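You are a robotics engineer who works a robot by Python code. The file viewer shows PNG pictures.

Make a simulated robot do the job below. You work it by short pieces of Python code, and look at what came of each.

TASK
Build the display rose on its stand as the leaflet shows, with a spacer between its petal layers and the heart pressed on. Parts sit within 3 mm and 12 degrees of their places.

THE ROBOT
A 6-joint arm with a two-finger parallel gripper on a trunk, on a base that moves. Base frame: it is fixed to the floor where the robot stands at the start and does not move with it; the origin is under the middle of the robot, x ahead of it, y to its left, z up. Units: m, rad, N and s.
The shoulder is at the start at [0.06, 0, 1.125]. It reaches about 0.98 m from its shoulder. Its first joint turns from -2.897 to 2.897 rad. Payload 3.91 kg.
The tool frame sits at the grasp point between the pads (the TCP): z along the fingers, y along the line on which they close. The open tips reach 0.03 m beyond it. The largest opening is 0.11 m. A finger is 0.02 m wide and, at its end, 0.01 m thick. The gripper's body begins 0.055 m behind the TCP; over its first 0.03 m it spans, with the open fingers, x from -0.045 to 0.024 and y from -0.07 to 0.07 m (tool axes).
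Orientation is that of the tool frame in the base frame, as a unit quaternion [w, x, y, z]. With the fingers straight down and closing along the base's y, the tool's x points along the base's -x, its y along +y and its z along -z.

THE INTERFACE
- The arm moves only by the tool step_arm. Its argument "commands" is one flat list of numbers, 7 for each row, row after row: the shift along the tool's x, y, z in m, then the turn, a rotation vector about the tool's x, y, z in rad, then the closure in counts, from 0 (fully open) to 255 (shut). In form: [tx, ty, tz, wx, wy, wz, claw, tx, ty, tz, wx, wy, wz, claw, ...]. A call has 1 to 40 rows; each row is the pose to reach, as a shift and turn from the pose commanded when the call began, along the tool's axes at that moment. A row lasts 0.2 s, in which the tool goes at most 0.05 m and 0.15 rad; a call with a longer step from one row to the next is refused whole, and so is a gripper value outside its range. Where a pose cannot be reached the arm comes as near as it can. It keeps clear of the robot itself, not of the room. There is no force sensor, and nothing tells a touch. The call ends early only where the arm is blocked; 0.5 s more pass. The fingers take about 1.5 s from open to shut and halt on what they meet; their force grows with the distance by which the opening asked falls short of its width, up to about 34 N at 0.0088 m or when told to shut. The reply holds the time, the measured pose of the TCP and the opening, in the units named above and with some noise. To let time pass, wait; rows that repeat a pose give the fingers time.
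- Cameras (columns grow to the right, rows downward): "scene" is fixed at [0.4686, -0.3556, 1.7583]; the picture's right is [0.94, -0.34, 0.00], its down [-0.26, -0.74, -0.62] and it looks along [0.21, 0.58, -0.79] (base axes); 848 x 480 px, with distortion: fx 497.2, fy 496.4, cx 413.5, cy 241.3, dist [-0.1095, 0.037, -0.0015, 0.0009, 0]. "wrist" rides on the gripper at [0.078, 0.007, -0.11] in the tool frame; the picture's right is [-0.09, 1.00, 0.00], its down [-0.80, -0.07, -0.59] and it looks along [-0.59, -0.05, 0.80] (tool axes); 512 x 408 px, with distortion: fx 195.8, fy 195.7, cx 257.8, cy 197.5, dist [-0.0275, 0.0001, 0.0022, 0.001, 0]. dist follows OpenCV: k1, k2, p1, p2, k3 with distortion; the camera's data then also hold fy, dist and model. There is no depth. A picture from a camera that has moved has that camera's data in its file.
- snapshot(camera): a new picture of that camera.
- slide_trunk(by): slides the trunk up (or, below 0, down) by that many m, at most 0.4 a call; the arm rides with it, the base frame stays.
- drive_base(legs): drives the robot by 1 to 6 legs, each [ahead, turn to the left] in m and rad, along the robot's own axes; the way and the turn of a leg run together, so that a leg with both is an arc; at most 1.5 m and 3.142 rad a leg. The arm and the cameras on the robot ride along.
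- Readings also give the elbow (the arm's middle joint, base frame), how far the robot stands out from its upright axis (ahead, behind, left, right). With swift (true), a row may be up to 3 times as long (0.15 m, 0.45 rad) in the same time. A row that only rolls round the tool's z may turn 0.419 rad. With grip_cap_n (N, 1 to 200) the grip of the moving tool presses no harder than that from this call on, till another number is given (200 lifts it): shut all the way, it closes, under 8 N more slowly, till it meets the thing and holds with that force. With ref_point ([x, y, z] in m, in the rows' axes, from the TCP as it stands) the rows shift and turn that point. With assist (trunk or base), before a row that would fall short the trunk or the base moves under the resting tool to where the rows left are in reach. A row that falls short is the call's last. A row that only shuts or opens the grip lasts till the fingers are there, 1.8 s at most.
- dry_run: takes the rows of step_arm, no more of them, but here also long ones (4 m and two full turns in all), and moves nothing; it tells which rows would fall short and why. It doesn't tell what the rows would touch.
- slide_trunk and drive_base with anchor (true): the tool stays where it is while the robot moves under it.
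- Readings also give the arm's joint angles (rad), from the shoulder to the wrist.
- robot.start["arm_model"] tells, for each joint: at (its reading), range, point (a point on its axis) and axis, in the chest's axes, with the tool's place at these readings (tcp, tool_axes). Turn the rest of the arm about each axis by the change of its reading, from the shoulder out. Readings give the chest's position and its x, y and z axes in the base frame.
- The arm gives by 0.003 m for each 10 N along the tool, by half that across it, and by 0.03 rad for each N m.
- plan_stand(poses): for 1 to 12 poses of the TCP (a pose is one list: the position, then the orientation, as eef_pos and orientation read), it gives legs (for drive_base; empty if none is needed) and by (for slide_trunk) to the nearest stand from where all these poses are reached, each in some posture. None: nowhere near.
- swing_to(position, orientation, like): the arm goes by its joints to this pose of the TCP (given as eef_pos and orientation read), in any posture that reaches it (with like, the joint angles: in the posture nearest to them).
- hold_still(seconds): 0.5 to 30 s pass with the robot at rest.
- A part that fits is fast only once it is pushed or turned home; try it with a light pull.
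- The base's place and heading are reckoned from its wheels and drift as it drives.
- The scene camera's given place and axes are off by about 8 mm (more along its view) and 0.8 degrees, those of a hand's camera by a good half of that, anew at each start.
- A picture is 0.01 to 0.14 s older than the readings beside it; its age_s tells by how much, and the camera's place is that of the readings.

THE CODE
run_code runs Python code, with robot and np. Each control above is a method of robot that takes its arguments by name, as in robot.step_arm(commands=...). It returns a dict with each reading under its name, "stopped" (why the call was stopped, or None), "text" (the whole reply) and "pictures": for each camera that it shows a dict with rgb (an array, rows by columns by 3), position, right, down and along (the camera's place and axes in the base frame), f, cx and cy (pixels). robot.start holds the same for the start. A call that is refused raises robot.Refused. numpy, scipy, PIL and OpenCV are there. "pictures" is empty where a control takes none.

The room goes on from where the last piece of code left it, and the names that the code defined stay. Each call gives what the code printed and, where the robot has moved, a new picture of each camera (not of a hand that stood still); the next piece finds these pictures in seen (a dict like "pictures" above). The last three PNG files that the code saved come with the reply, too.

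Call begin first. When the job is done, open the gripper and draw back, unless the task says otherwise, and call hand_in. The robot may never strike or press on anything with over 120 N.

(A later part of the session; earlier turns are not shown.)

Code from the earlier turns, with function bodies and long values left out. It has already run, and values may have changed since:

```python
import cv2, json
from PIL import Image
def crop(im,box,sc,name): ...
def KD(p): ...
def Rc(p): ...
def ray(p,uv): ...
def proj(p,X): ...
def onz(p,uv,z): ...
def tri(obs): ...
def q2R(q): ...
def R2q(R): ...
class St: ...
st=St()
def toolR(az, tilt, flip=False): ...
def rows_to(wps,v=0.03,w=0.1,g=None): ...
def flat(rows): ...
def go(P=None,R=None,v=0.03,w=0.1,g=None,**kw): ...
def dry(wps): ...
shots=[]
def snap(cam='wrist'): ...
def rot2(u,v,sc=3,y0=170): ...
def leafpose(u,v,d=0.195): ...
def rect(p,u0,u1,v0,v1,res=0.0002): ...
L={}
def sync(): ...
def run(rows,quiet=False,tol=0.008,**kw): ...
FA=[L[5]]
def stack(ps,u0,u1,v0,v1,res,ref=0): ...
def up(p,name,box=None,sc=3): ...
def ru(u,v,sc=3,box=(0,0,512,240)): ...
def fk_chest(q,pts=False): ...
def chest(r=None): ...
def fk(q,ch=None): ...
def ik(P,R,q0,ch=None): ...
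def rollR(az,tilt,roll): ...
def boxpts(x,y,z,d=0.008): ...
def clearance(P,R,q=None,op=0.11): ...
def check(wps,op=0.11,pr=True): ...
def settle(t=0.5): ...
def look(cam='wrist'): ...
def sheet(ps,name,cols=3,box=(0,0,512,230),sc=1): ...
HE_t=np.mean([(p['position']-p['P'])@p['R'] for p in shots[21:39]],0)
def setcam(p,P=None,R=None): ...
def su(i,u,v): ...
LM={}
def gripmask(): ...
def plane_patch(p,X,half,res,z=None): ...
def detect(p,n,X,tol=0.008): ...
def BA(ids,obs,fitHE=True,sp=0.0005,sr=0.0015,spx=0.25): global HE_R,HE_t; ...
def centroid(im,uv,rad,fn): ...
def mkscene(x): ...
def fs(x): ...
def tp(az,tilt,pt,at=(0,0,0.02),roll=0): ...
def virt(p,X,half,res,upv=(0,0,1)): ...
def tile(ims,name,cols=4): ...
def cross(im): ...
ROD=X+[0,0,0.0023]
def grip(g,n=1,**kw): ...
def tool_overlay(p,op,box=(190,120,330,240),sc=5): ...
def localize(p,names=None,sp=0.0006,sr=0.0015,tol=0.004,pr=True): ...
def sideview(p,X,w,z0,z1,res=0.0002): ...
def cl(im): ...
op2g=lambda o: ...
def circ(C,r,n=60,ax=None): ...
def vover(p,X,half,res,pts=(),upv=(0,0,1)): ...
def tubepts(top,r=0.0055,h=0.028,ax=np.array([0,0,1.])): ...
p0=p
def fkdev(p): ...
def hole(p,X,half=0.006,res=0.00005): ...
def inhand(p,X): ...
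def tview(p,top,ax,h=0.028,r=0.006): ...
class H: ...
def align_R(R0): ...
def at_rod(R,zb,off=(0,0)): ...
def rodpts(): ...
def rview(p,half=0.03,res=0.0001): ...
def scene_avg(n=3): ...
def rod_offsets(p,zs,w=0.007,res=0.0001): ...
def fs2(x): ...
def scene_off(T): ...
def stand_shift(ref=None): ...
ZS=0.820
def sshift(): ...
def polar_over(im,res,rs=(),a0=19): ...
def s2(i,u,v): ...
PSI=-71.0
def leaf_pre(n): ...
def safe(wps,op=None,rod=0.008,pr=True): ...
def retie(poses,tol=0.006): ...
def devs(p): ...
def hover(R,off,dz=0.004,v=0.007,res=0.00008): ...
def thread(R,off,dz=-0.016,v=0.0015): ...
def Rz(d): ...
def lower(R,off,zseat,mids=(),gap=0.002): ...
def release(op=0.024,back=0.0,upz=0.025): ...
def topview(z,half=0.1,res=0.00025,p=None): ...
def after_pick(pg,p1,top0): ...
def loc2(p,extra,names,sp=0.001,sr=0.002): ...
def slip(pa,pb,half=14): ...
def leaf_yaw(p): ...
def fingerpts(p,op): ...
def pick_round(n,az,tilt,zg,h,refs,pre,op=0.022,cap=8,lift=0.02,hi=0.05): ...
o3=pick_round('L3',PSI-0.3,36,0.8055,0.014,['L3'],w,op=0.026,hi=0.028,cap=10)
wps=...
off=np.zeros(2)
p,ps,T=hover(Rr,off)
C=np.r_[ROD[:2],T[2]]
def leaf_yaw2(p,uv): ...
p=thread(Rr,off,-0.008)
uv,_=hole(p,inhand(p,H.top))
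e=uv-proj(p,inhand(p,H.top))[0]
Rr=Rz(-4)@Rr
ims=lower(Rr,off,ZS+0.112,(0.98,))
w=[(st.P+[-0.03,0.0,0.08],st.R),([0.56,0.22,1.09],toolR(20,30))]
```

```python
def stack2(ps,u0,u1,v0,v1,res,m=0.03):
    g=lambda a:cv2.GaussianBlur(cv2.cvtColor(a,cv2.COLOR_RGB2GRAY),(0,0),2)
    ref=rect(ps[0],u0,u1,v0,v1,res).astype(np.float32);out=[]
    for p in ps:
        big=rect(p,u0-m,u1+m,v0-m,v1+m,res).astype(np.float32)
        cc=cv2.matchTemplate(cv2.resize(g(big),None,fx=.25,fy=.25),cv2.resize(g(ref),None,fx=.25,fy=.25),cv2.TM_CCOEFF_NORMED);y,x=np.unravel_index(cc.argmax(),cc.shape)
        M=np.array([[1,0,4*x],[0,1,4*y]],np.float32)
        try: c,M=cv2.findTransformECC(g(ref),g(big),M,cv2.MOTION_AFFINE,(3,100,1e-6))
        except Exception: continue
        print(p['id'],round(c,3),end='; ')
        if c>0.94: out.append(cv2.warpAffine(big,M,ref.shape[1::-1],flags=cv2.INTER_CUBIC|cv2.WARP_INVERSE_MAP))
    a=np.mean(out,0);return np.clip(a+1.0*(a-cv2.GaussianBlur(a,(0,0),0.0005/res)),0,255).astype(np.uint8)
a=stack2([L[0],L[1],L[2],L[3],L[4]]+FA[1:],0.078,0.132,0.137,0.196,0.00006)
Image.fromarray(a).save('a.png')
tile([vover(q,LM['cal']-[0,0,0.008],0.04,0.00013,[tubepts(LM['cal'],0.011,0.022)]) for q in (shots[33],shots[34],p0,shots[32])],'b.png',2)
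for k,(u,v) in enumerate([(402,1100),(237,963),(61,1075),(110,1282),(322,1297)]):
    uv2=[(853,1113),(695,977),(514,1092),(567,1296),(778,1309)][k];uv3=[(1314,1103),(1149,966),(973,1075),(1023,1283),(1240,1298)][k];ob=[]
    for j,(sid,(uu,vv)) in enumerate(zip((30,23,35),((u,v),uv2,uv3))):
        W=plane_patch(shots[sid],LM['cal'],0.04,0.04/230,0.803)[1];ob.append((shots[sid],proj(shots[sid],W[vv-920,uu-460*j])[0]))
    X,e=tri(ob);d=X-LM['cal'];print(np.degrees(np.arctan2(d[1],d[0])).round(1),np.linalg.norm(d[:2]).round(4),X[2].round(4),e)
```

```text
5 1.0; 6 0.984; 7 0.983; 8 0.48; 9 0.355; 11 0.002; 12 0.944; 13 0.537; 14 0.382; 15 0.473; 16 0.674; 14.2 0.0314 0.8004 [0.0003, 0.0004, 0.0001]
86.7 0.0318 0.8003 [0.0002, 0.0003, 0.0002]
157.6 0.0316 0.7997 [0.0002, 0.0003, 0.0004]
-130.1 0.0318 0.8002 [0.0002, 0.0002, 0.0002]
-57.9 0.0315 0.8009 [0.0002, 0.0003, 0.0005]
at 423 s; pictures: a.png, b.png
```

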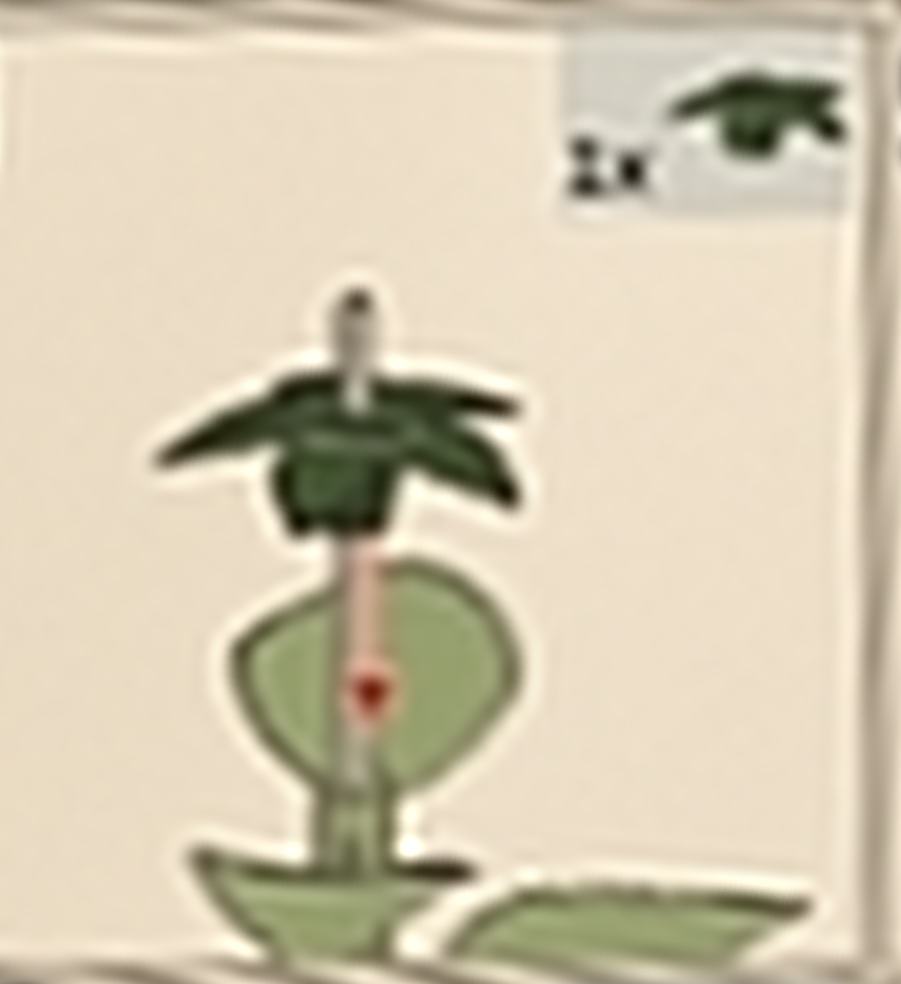

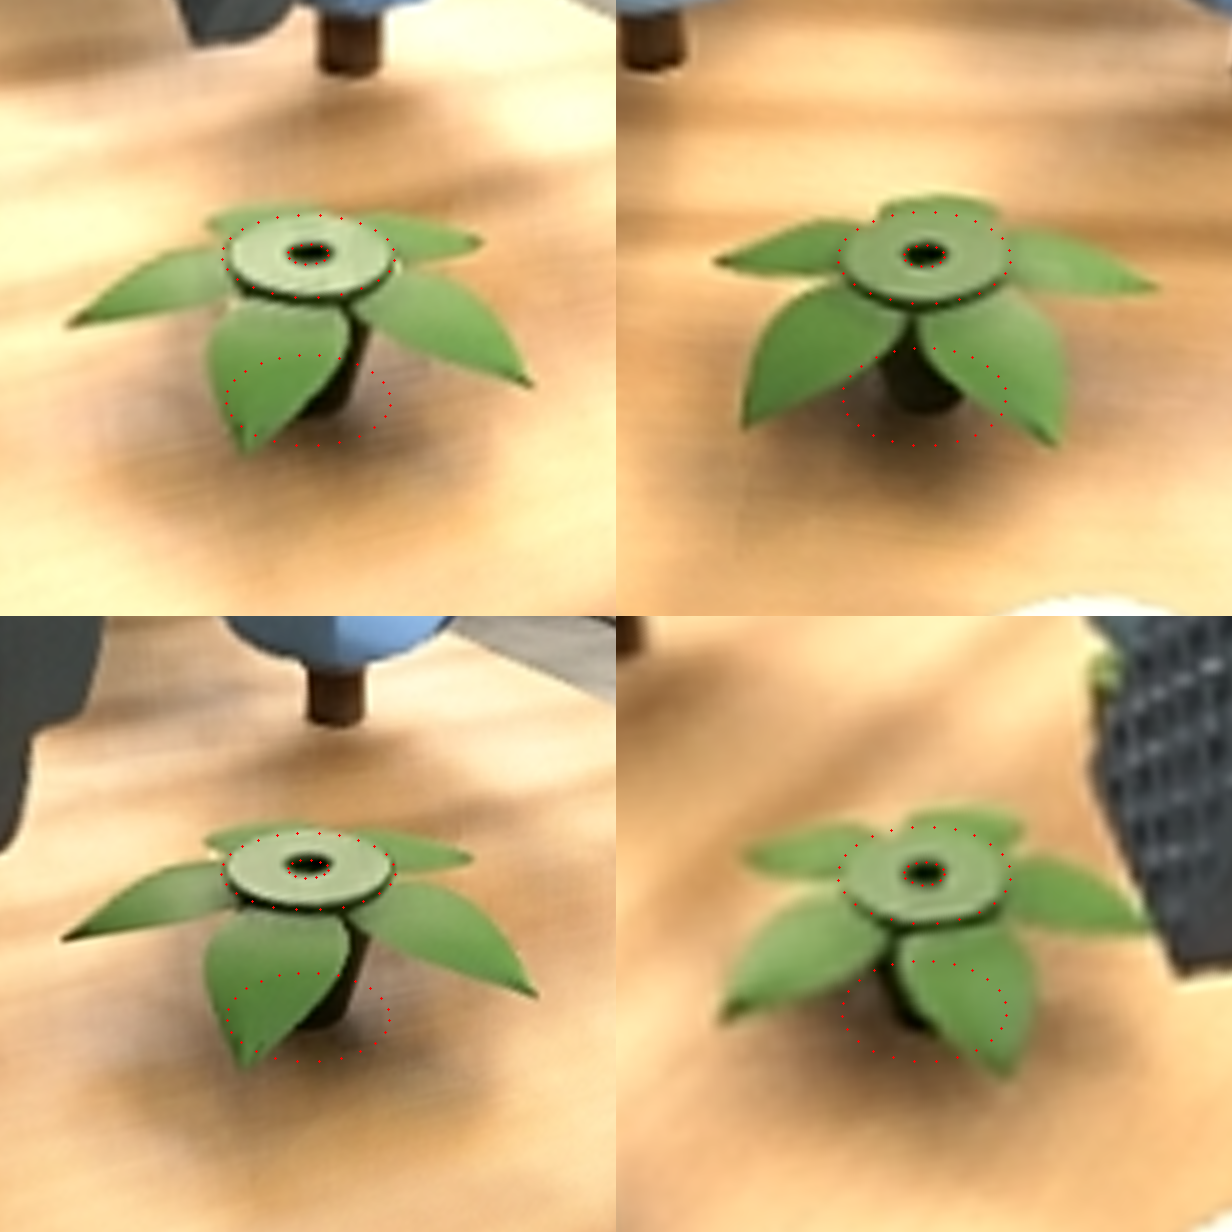

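```python
R=toolR(14.1,0);fw=-R[:,0]
P=np.r_[LM['cal'][:2],0.796+0.03]+fw*0.005
wps=[([0.62,0.31,0.95],R),(P+[0,0,0.035],R)]
safe(wps+[(P,R)]);run(rows_to(wps,0.02,g=op2g(0.074)),quiet=True);settle(0.8);p=look();x=localize(p,sp=0.001)
P=P-x[:3]*0.7
go(P,R,v=0.005,quiet=True);settle(0.8);p=look();x=localize(p,sp=0.001);pg=p
H.top=(LM['cal']-p['tP'])@p['tR'];H.ax=np.array([0,0,1.])@p['tR'];H.h=0.022;H.r=0.011;print(H.top,H.ax)
def cview(p,half=0.045,res=0.00015):
    T=inhand(p,H.top);a=p['tR']@H.ax;return vover(p,T,half,res,[np.vstack([circ(T,H.r,24,a),circ(T,0.0026,12,a)])],a)
Image.fromarray(cview(p,res=0.0001)).save('a.png')
```

```text
{'body_rod': 0.17, 'body_z': 0.881, 'fing_rod': 0.155, 'fing_z': 0.796, 'arm_rod': 0.226, 'dq': np.float64(0.09), 'err': np.float64(0.0), 'j6': np.float64(1.14)} [-0.01  0.43  0.    1.57 -0.    1.14  0.  ]
loc ['s1', 's2', 's3', 'cal'] [ 1.8 -1.1 -0.3 -0.2 -0.3 -0.6] rms 0.13
loc ['s1', 's2', 's3', 'cal'] [ 1.3 -0.2  0.6 -0.3 -0.2 -0.4] rms 0.15
[ 0.0052 -0.0005  0.0168] [-0.0001 -0.0004 -1.    ]
at 430 s; pictures: scene, wrist, a.png
```

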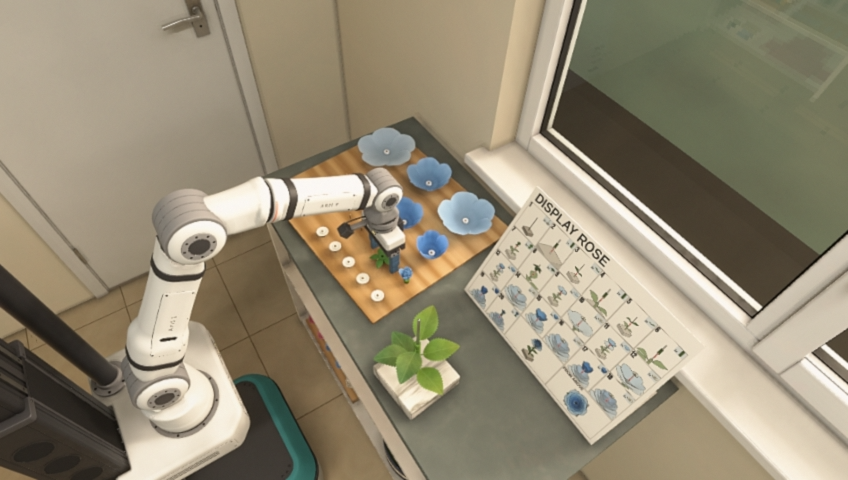

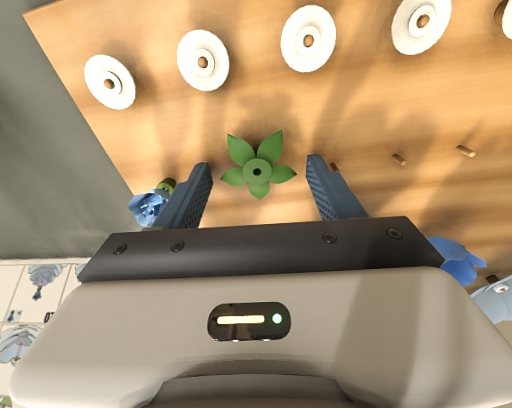

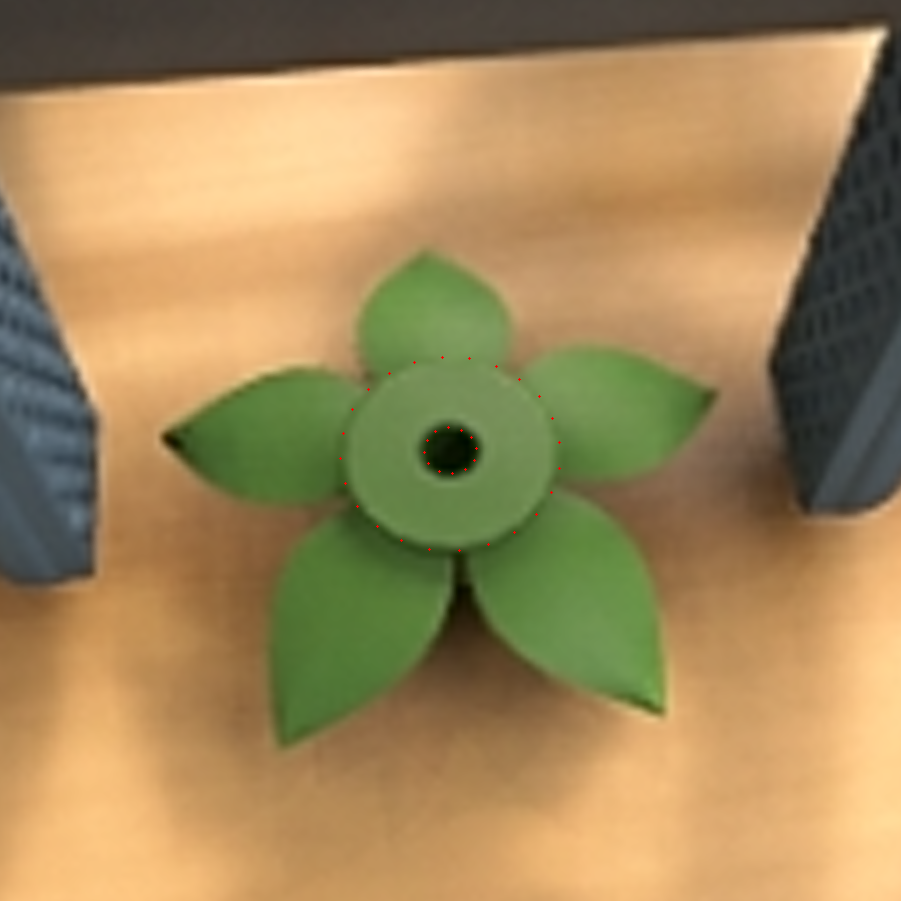

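```python
grip(255,grip_cap_n=5);r=settle(1.0);print(r['opening']);p1=setcam(look())
r=settle(1.0);print(r['opening'])
Image.fromarray(cview(p1,res=0.0001)).save('a.png')
```

```text
0.0604
0.0604
at 434 s; pictures: scene, wrist, a.png
```

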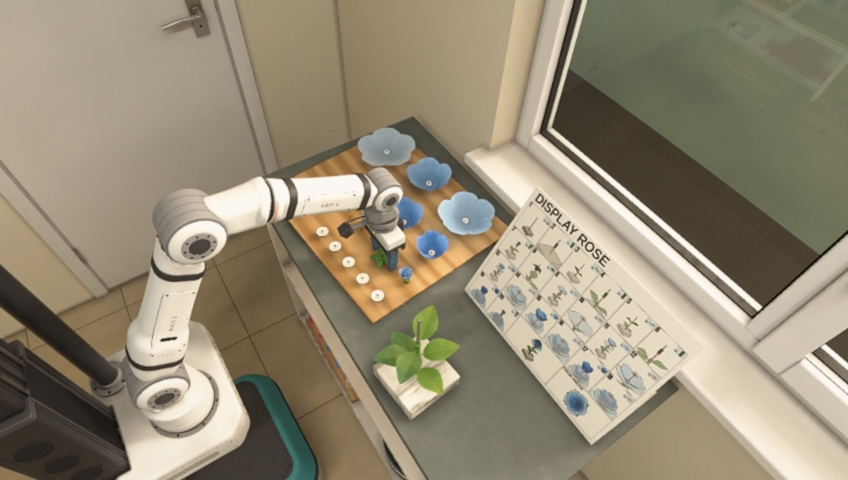

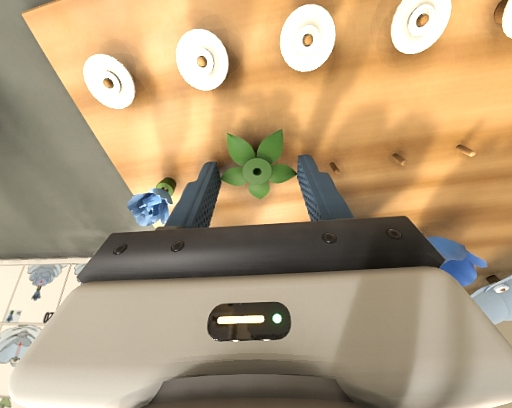

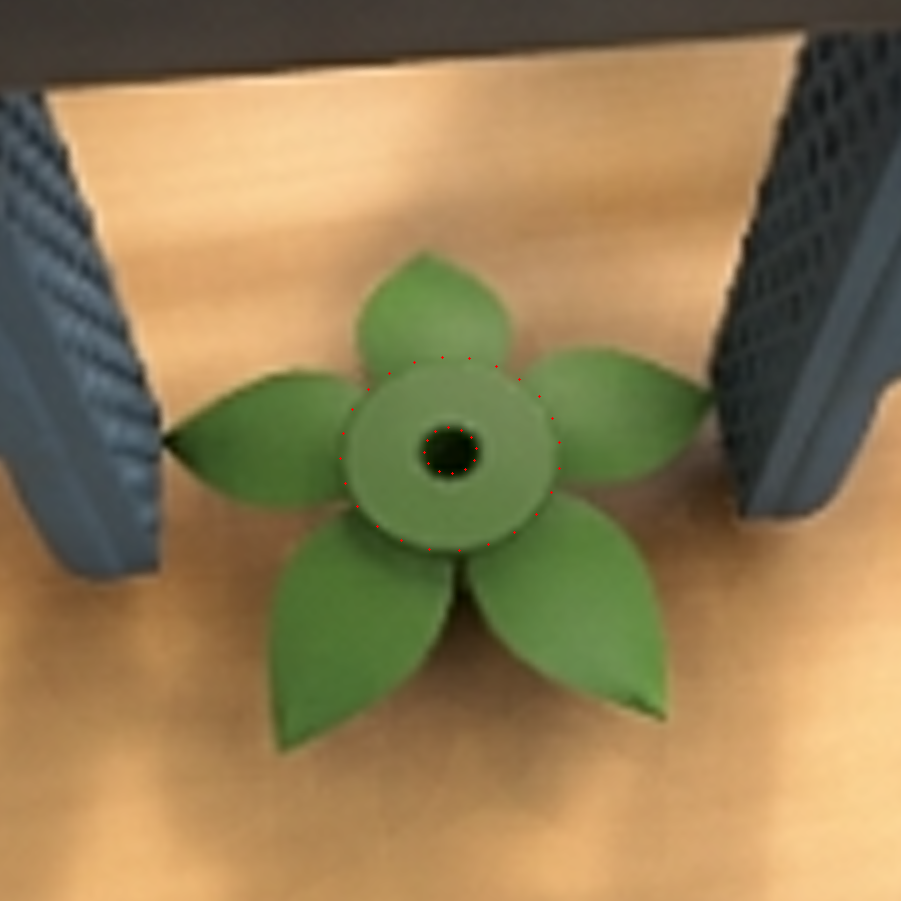

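```python
grip(255,grip_cap_n=10);r=settle(0.5);print(r['opening'])
go(st.P+[0,0,0.008],v=0.002,quiet=True);pa=setcam(look())
go(st.P+[0,0,0.014],v=0.002,quiet=True);settle(1.0);pb=setcam(look());print(st.last['opening'])
tile([cview(q) for q in (p1,pa,pb)],'a.png',3)
```

```text
0.06
0.06
at 440 s; pictures: scene, wrist, a.png
```

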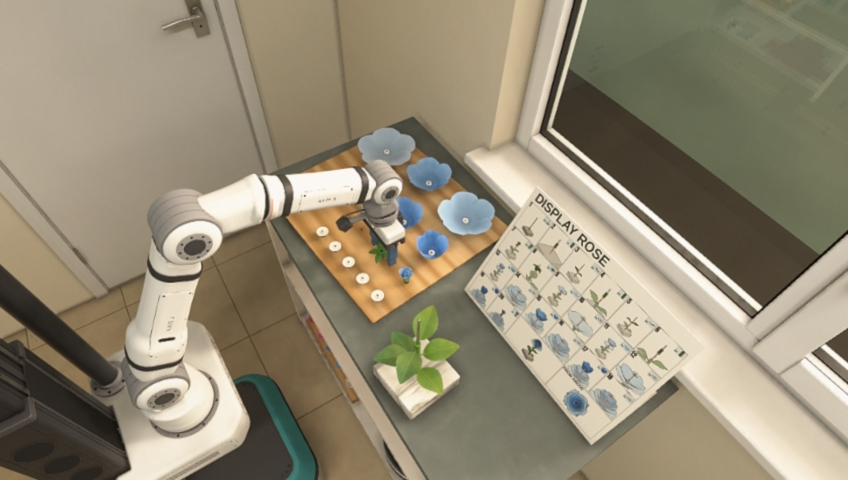

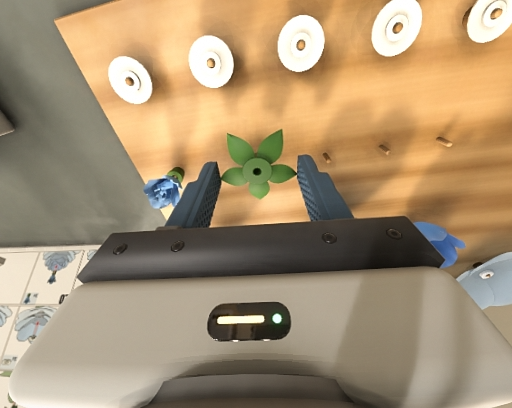

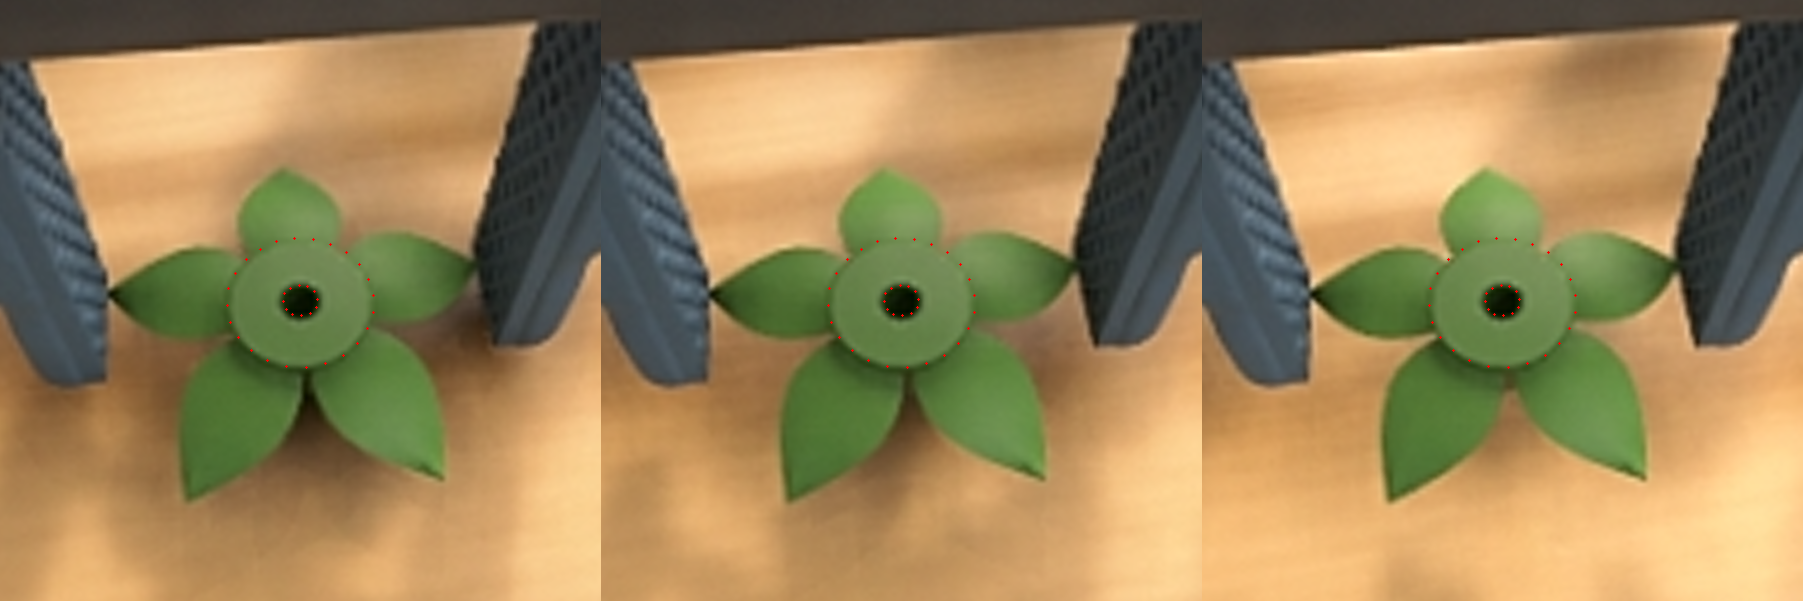

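```python
LM.pop('cal')
uv,_=hole(pb,inhand(pb,H.top));Tt=onz(pb,uv,inhand(pb,H.top)[2]);H.top=(Tt-pb['tP'])@pb['tR'];print(H.top)
Rr=align_R(toolR(73,0))
wps=[(st.P+[-0.01,0,0.08],st.R),([0.60,0.2,1.09],toolR(40,0)),(at_rod(Rr,ROD[2]+0.02),Rr)]
safe(wps+[(at_rod(Rr,0.949),Rr)],rod=0.003)
run(rows_to(wps,0.02,0.07),quiet=True);settle(1.0);p=setcam(look());devs(p)
Image.fromarray(vover(p,ROD+[0,0,0.02],0.045,0.0001,[np.vstack([circ(inhand(p,H.top),H.r,24),circ(inhand(p,H.top),0.0026,12)]),rodpts()])).save('a.png')
```

```text
[ 0.0055 -0.0005  0.0168]
{'body_rod': 0.008, 'body_z': 0.93, 'fing_rod': 0.004, 'fing_z': 0.845, 'arm_rod': 0.097, 'dq': np.float64(0.16), 'err': np.float64(0.0), 'j6': np.float64(1.26)} [ 0.54  0.32  0.    1.29  0.    1.53 -1.58]
dev fk [ 1.6  0.1 -0.9] read [ 2.4  0.4 -1.5]
at 446 s; pictures: scene, wrist, a.png
```

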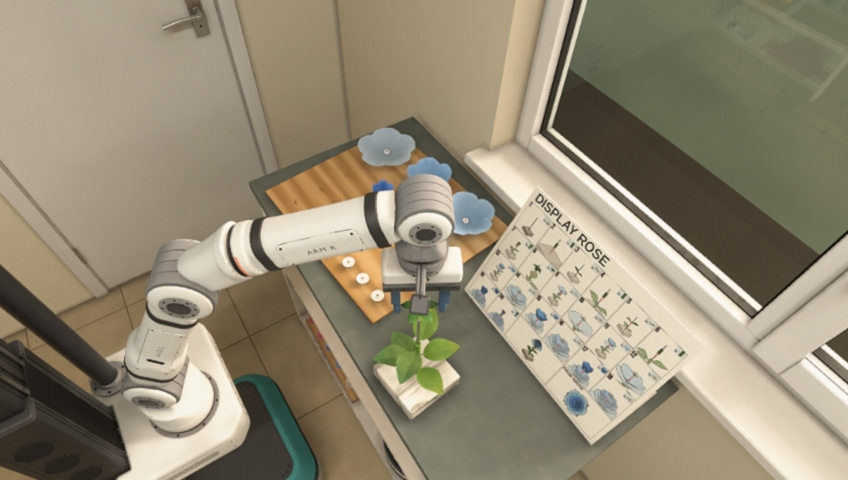

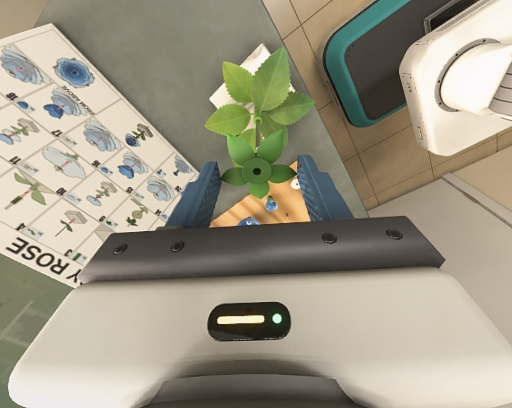

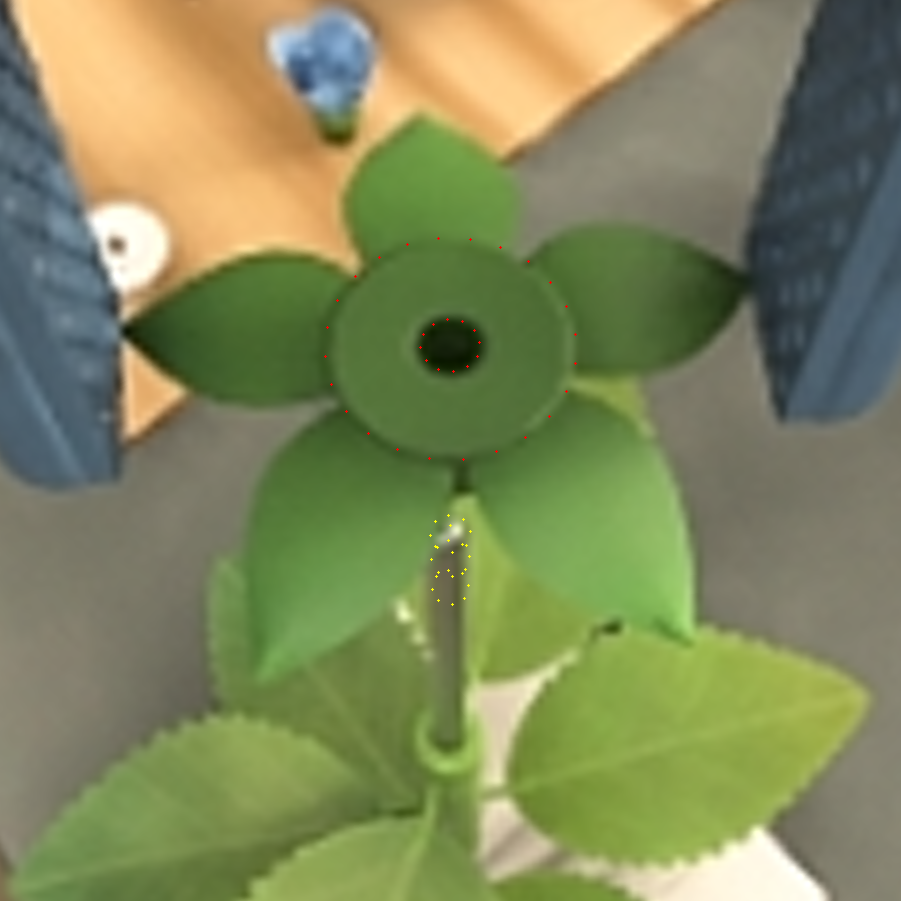

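```python
off=np.array([-0.0005,0.0002])
go(at_rod(Rr,ROD[2]+0.003,off),v=0.003,quiet=True);settle();pa=setcam(look());devs(pa)
go(at_rod(Rr,ROD[2]-0.005,off),v=0.001,quiet=True);settle();pb=setcam(look());devs(pb);print(sshift())
tile([cview(q) for q in (p,pa,pb)],'a.png',3)
```

```text
dev fk [ 0.5 -0.7  0.2] read [ 0.1  0.9 -0.7]
dev fk [ 0.5 -0.3  0.6] read [1.5 0.9 1.4]
[(0.95, [0.7, 1.73]), (1.0, [0.02, 0.04]), (1.0, [-0.01, 0.02])]
at 450 s; pictures: scene, wrist, a.png
```

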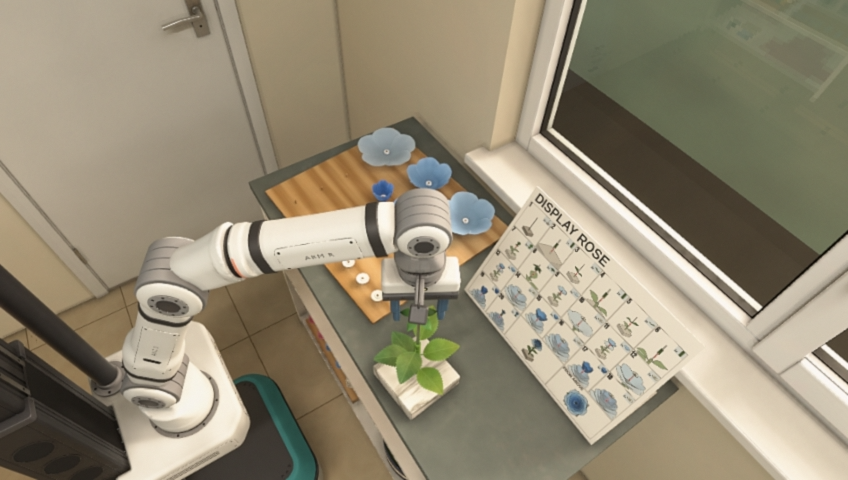

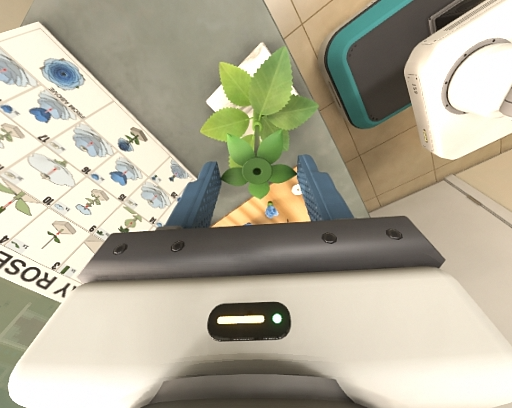

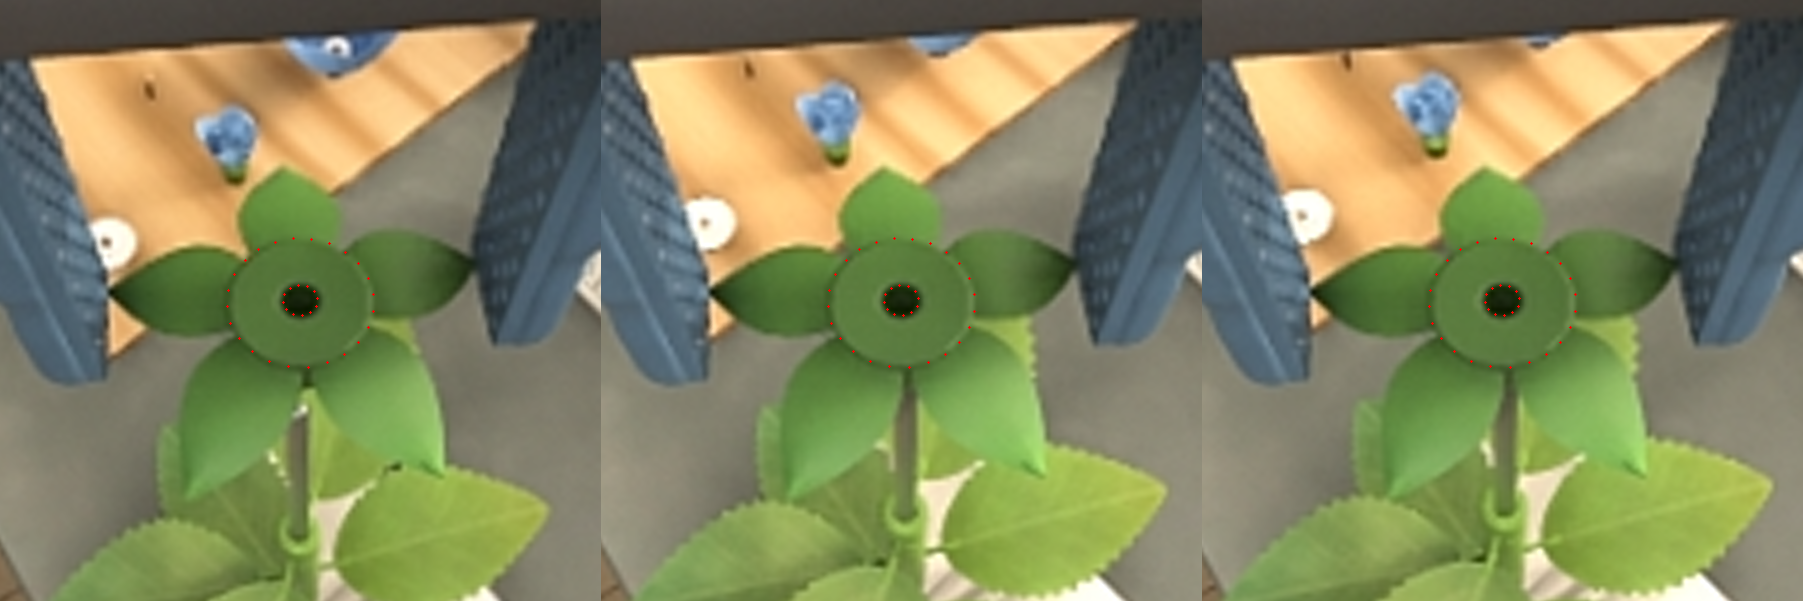

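```python
ims=[]
for z in (1.005,0.965,0.9485):
    go(at_rod(Rr,z,off),v=0.003,quiet=True);settle();p=setcam(look());ims.append(cview(p));print(z,sshift(),st.last['opening'])
tile(ims,'a.png',3)
```

```text
1.005 [(0.95, [0.76, 1.83]), (1.0, [0.02, 0.03]), (1.0, [-0.02, 0.02])] 0.06
0.965 [(0.94, [0.81, 1.92]), (1.0, [0.02, 0.01]), (1.0, [-0.02, 0.05])] 0.06
0.9485 [(0.92, [1.06, 2.3]), (1.0, [0.02, 0.03]), (1.0, [-0.01, 0.05])] 0.06
at 459 s; pictures: scene, wrist, a.png
```

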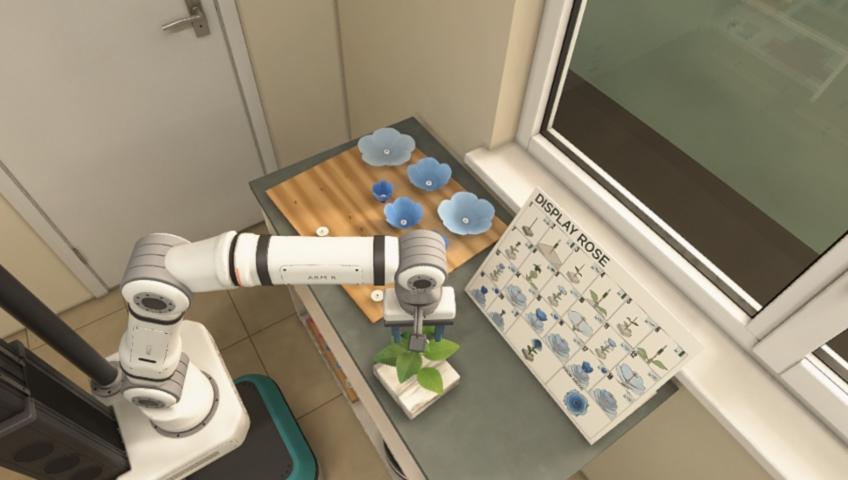

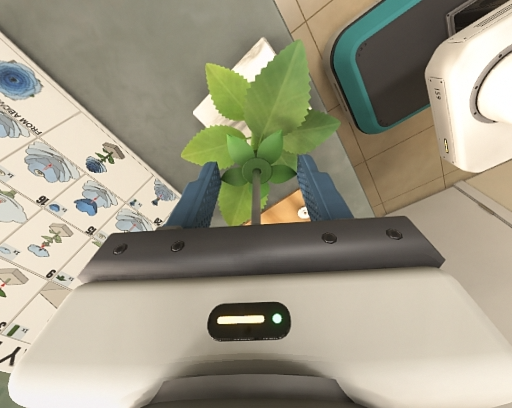

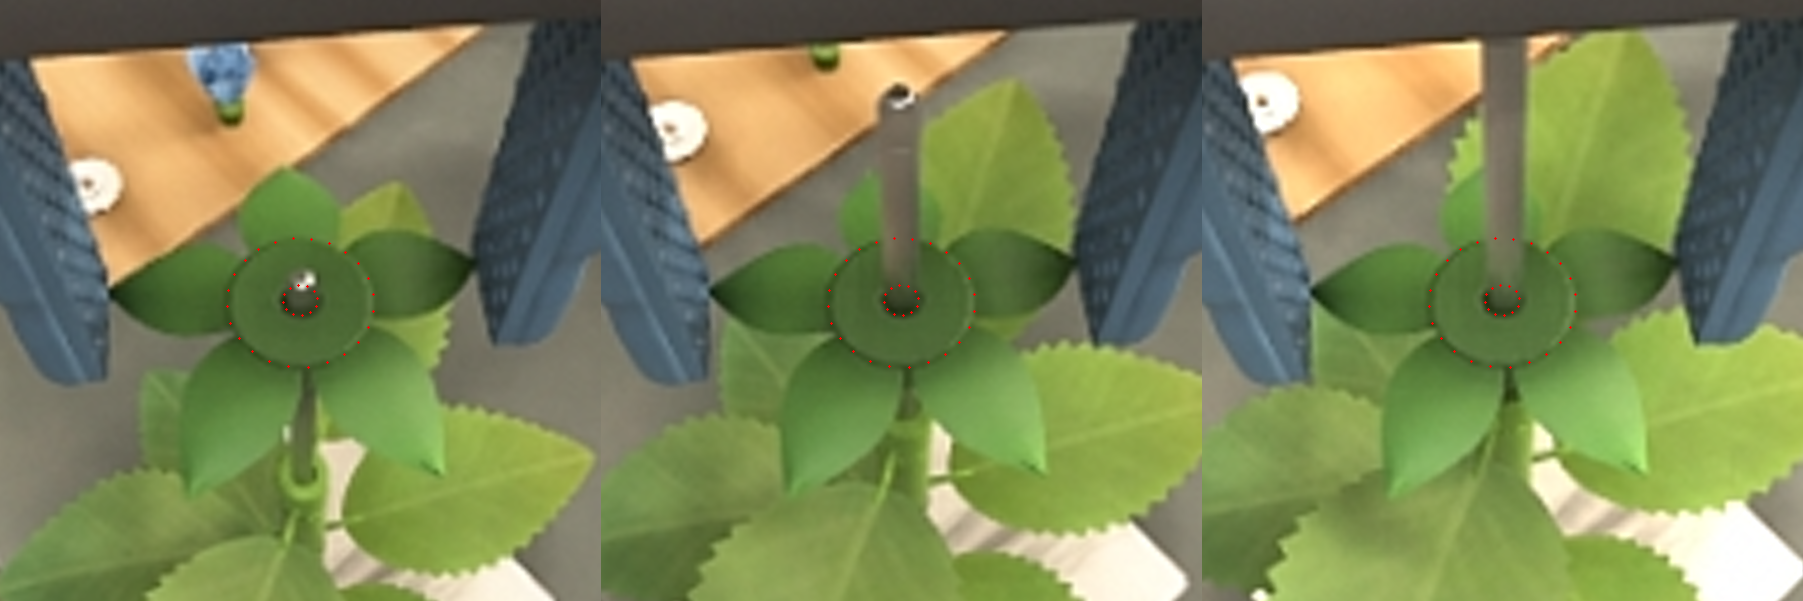

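```python
grip(op2g(0.075));settle();p=setcam(look());a=cview(p)
go(st.P+[0,0,0.12],v=0.015,quiet=True);settle();p=setcam(look())
tile([a,vover(p,np.r_[ROD[:2],0.968],0.045,0.00015,[circ(np.r_[ROD[:2],0.968],0.011,24)])],'b.png',2)
def campose(az,tilt,C,roll=0):
    R=rollR(az,tilt,roll);return (np.array(C)-R@HE_t,R)
vp=[([0.6,0.25,1.08],toolR(30,10)),
 campose(25,25,[0.73,0.65,1.02]),campose(20,25,[0.795,0.50,1.04]),campose(10,25,[0.815,0.35,1.04]),campose(5,5,[0.745,0.30,1.05]),campose(20,5,[0.715,0.40,1.05]),campose(25,5,[0.695,0.495,1.04]),
 campose(25,52,[0.52,0.58,0.885]),campose(50,52,[0.56,0.49,0.885]),campose(-5,52,[0.50,0.68,0.885]),campose(10,50,[0.555,0.42,0.89]),campose(15,50,[0.61,0.25,0.92])]
for a in vp: 
    q,e=ik(a[0],a[1],[0,0.5,0,1.4,0,0.8,0]);c=clearance(*a,q);print(a[0],q.round(2),round(e,4),round(c['body_z'],3),round(c['fing_z'],3))
```

```text
[0.6, 0.25, 1.08] [ 0.13  0.15  0.    1.28  0.07  1.55 -0.41] 0.0 1.13 1.049
[0.8337 0.692  0.953 ] [-0.39  1.08  0.    0.2  -0.09  1.29  0.19] 0.0767 0.99 0.922
[0.902  0.5328 0.973 ] [-0.19  1.05  0.    0.2  -0.03  1.34  0.07] 0.0674 1.01 0.942
[0.926  0.3637 0.973 ] [ 0.02  1.03  0.    0.2  -0.02  1.39  0.05] 0.0445 1.01 0.942
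[0.8273 0.3014 0.9488] [ 0.07  1.01  0.    0.2  -0.01  1.82  0.08] 0.0128 1.002 0.918
[0.7941 0.4226 0.9488] [-0.1   1.01  0.    0.2   0.    1.82 -0.01] 0.0115 1.002 0.918
[0.7718 0.5244 0.9388] [-0.24  1.03  0.    0.2  -0.    1.78  0.04] 0.0231 0.992 0.908
[0.6402 0.6297 0.876 ] [-0.54  0.42  0.    1.67 -1.01  0.32  1.2 ] 0.0 0.844 0.85
[0.648  0.5858 0.876 ] [-0.34  0.37  0.    1.75  1.04  0.27 -1.21] 0.0 0.844 0.85
[0.629  0.6629 0.876 ] [-0.71  0.59  0.    1.38 -1.03  0.91  1.6 ] 0.0 0.844 0.85
[0.6836 0.4368 0.8765] [-0.26  0.27  0.    1.87 -1.04  0.29  1.23] 0.0 0.849 0.85
[0.7367 0.2779 0.9065] [ 0.12  0.24  0.    1.83  0.49  0.23 -0.58] 0.0 0.879 0.88
at 463 s; pictures: scene, wrist, b.png
```

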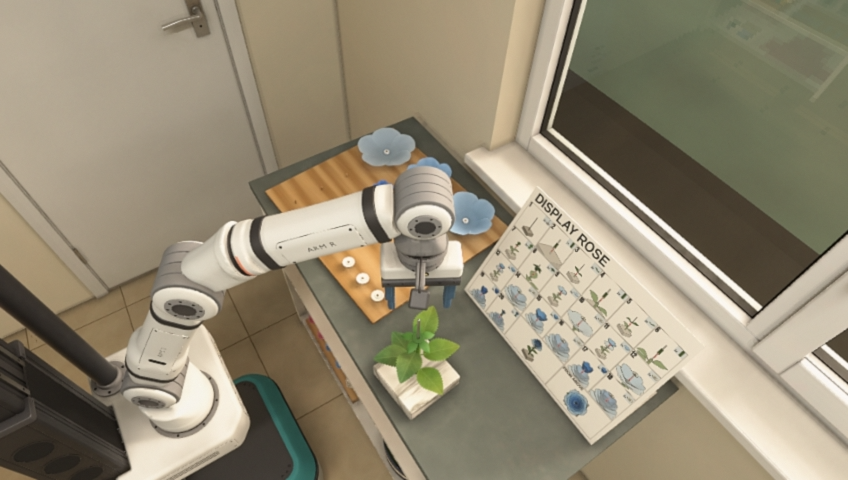

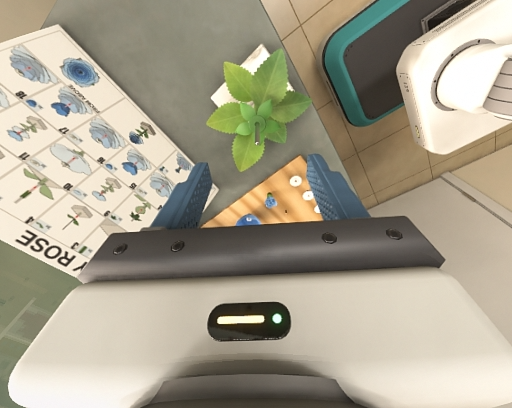

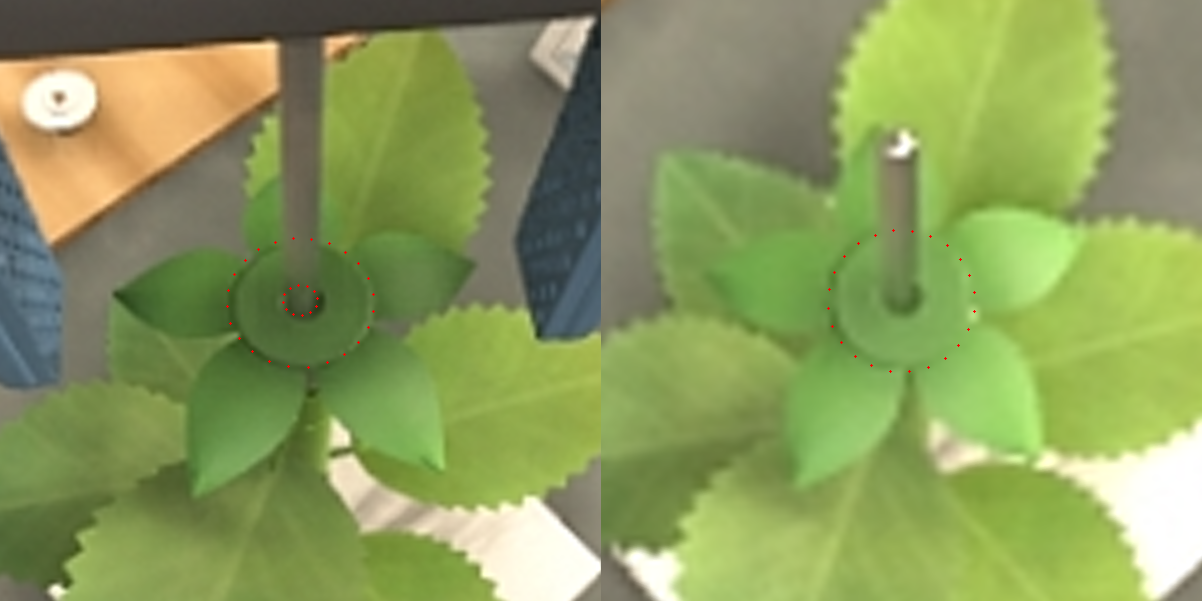

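```python
vp=[([0.6,0.25,1.08],toolR(30,10)),
 campose(5,3,[0.715,0.29,1.04]),campose(5,18,[0.755,0.34,1.03]),campose(20,3,[0.69,0.39,1.04]),campose(20,18,[0.725,0.47,1.02]),campose(25,3,[0.655,0.48,1.03]),campose(25,18,[0.665,0.59,1.0]),
 campose(-5,40,[0.55,0.66,0.92]),campose(0,48,[0.50,0.66,0.895]),campose(15,46,[0.52,0.58,0.895]),campose(30,40,[0.56,0.50,0.93]),campose(60,44,[0.62,0.44,0.925]),campose(15,40,[0.60,0.40,0.935]),campose(15,40,[0.63,0.25,0.94])]
for a in vp: 
    q,e=ik(a[0],a[1],[0,0.5,0,1.4,0,0.8,0]);c=clearance(*a,q);print(a[0],q.round(2),round(e,4),round(c['body_z'],3),round(c['fing_z'],3))
m=check(vp)
```

```text
[0.6, 0.25, 1.08] [ 0.13  0.15  0.    1.28  0.07  1.55 -0.41] 0.0 1.13 1.049
[0.7937 0.2911 0.936 ] [ 0.08  0.82  0.    0.59 -0.    1.67  0.07] 0.0 0.99 0.906
[0.8578 0.3432 0.9499] [ 0.02  1.02  0.    0.2  -0.04  1.61  0.13] 0.0043 0.995 0.918
[0.7657 0.4114 0.936 ] [-0.1   0.84  0.    0.56  0.    1.69 -0.01] 0.0 0.99 0.906
[0.8235 0.4997 0.9399] [-0.19  1.04  0.    0.2  -0.02  1.57  0.07] 0.0127 0.985 0.908
[0.7286 0.5079 0.926 ] [-0.25  0.85  0.    0.56 -0.    1.67  0.05] 0.0 0.98 0.896
[0.7606 0.6282 0.9199] [-0.38  1.07  0.    0.2  -0.06  1.54  0.17] 0.0127 0.965 0.888
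[0.6743 0.6433 0.8842] [-0.59  0.65  0.    1.18 -0.67  0.96  1.21] 0.0 0.883 0.855
[0.629  0.6542 0.877 ] [-0.67  0.55  0.    1.42 -0.93  0.83  1.45] 0.0 0.855 0.849
[0.6455 0.6076 0.8725] [-0.54  0.44  0.    1.6  -0.82  0.51  1.13] 0.0 0.856 0.844
[0.6714 0.5576 0.8942] [-0.37  0.39  0.    1.58 -0.12  0.48  0.17] 0.0 0.893 0.865
[0.6888 0.5475 0.898 ] [-0.21  0.43  0.    1.52  0.71  0.64 -1.06] 0.0 0.886 0.869
[0.7225 0.4268 0.8992] [-0.17  0.35  0.    1.63 -0.21  0.49  0.3 ] 0.0 0.898 0.87
[0.7525 0.2768 0.9042] [ 0.12  0.32  0.    1.65  0.2   0.49 -0.28] 0.0 0.903 0.875
{'body_rod': 0.122, 'body_z': 0.855, 'fing_rod': 0.06, 'fing_z': 0.844, 'arm_rod': 0.164, 'dq': np.float64(0.25), 'err': np.float64(0.1621), 'j6': np.float64(1.52)} [ 0.12  1.08  0.    0.03  0.09  1.63 -0.13]
at 463 s; pictures: none, as the robot has not moved
```

```python
vp[2]=campose(5,18,[0.73,0.34,1.025]);vp[4]=campose(20,18,[0.695,0.46,1.015]);vp[6]=campose(25,18,[0.635,0.575,0.995]);vp[9]=campose(15,46,[0.51,0.58,0.90])
safe(vp)
go(*vp[0],g=0,quiet=True);VS=[]
for P,R in vp[1:]:
    go(P,R,quiet=True);settle(0.8);p=look();localize(p,sp=0.0008);VS.append(p)
sheet(VS,'a.png')
```

```text
{'body_rod': 0.122, 'body_z': 0.855, 'fing_rod': 0.05, 'fing_z': 0.849, 'arm_rod': 0.167, 'dq': np.float64(0.34), 'err': np.float64(0.0), 'j6': np.float64(0.45)} [ 0.12  0.32  0.    1.65  0.2   0.49 -0.28]
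loc ['P2', 'P3', 'P4', 'P5'] [ 0.3  2.5 -2.4 -0.3 -0.6 -0.5] rms 0.21
loc ['P2', 'P3'] [-0.3  0.8 -0.1  0.6  0.2 -0.3] rms 0.06
loc ['P1', 'P2', 'P3', 'P4', 'P5', 'P6'] [-0.3  0.1 -0.9 -0.5  0.5 -0.7] rms 0.12
loc ['P1', 'P2', 'P3'] [-0.2  0.7  0.6  0.3  0.   0.1] rms 0.03
loc ['P2', 'P3', 'P4', 'P5', 'P6'] [-0.6 -0.4  0.7 -0.9  0.6 -5. ] rms 0.2
loc ['P1', 'P3', 'P6'] [-1.7 -0.3 -0.2  1.6  1.1 -2.9] rms 0.26
loc [] [0. 0. 0. 0. 0. 0.] rms None
loc [] [0. 0. 0. 0. 0. 0.] rms None
loc [] [0. 0. 0. 0. 0. 0.] rms None
loc [] [0. 0. 0. 0. 0. 0.] rms None
loc [] [0. 0. 0. 0. 0. 0.] rms None
loc ['P4'] [ 0.3 -0.1  0.3 -0.1 -0.1  0. ] rms 0.01
loc [] [0. 0. 0. 0. 0. 0.] rms None
at 495 s; pictures: scene, wrist, a.png
```

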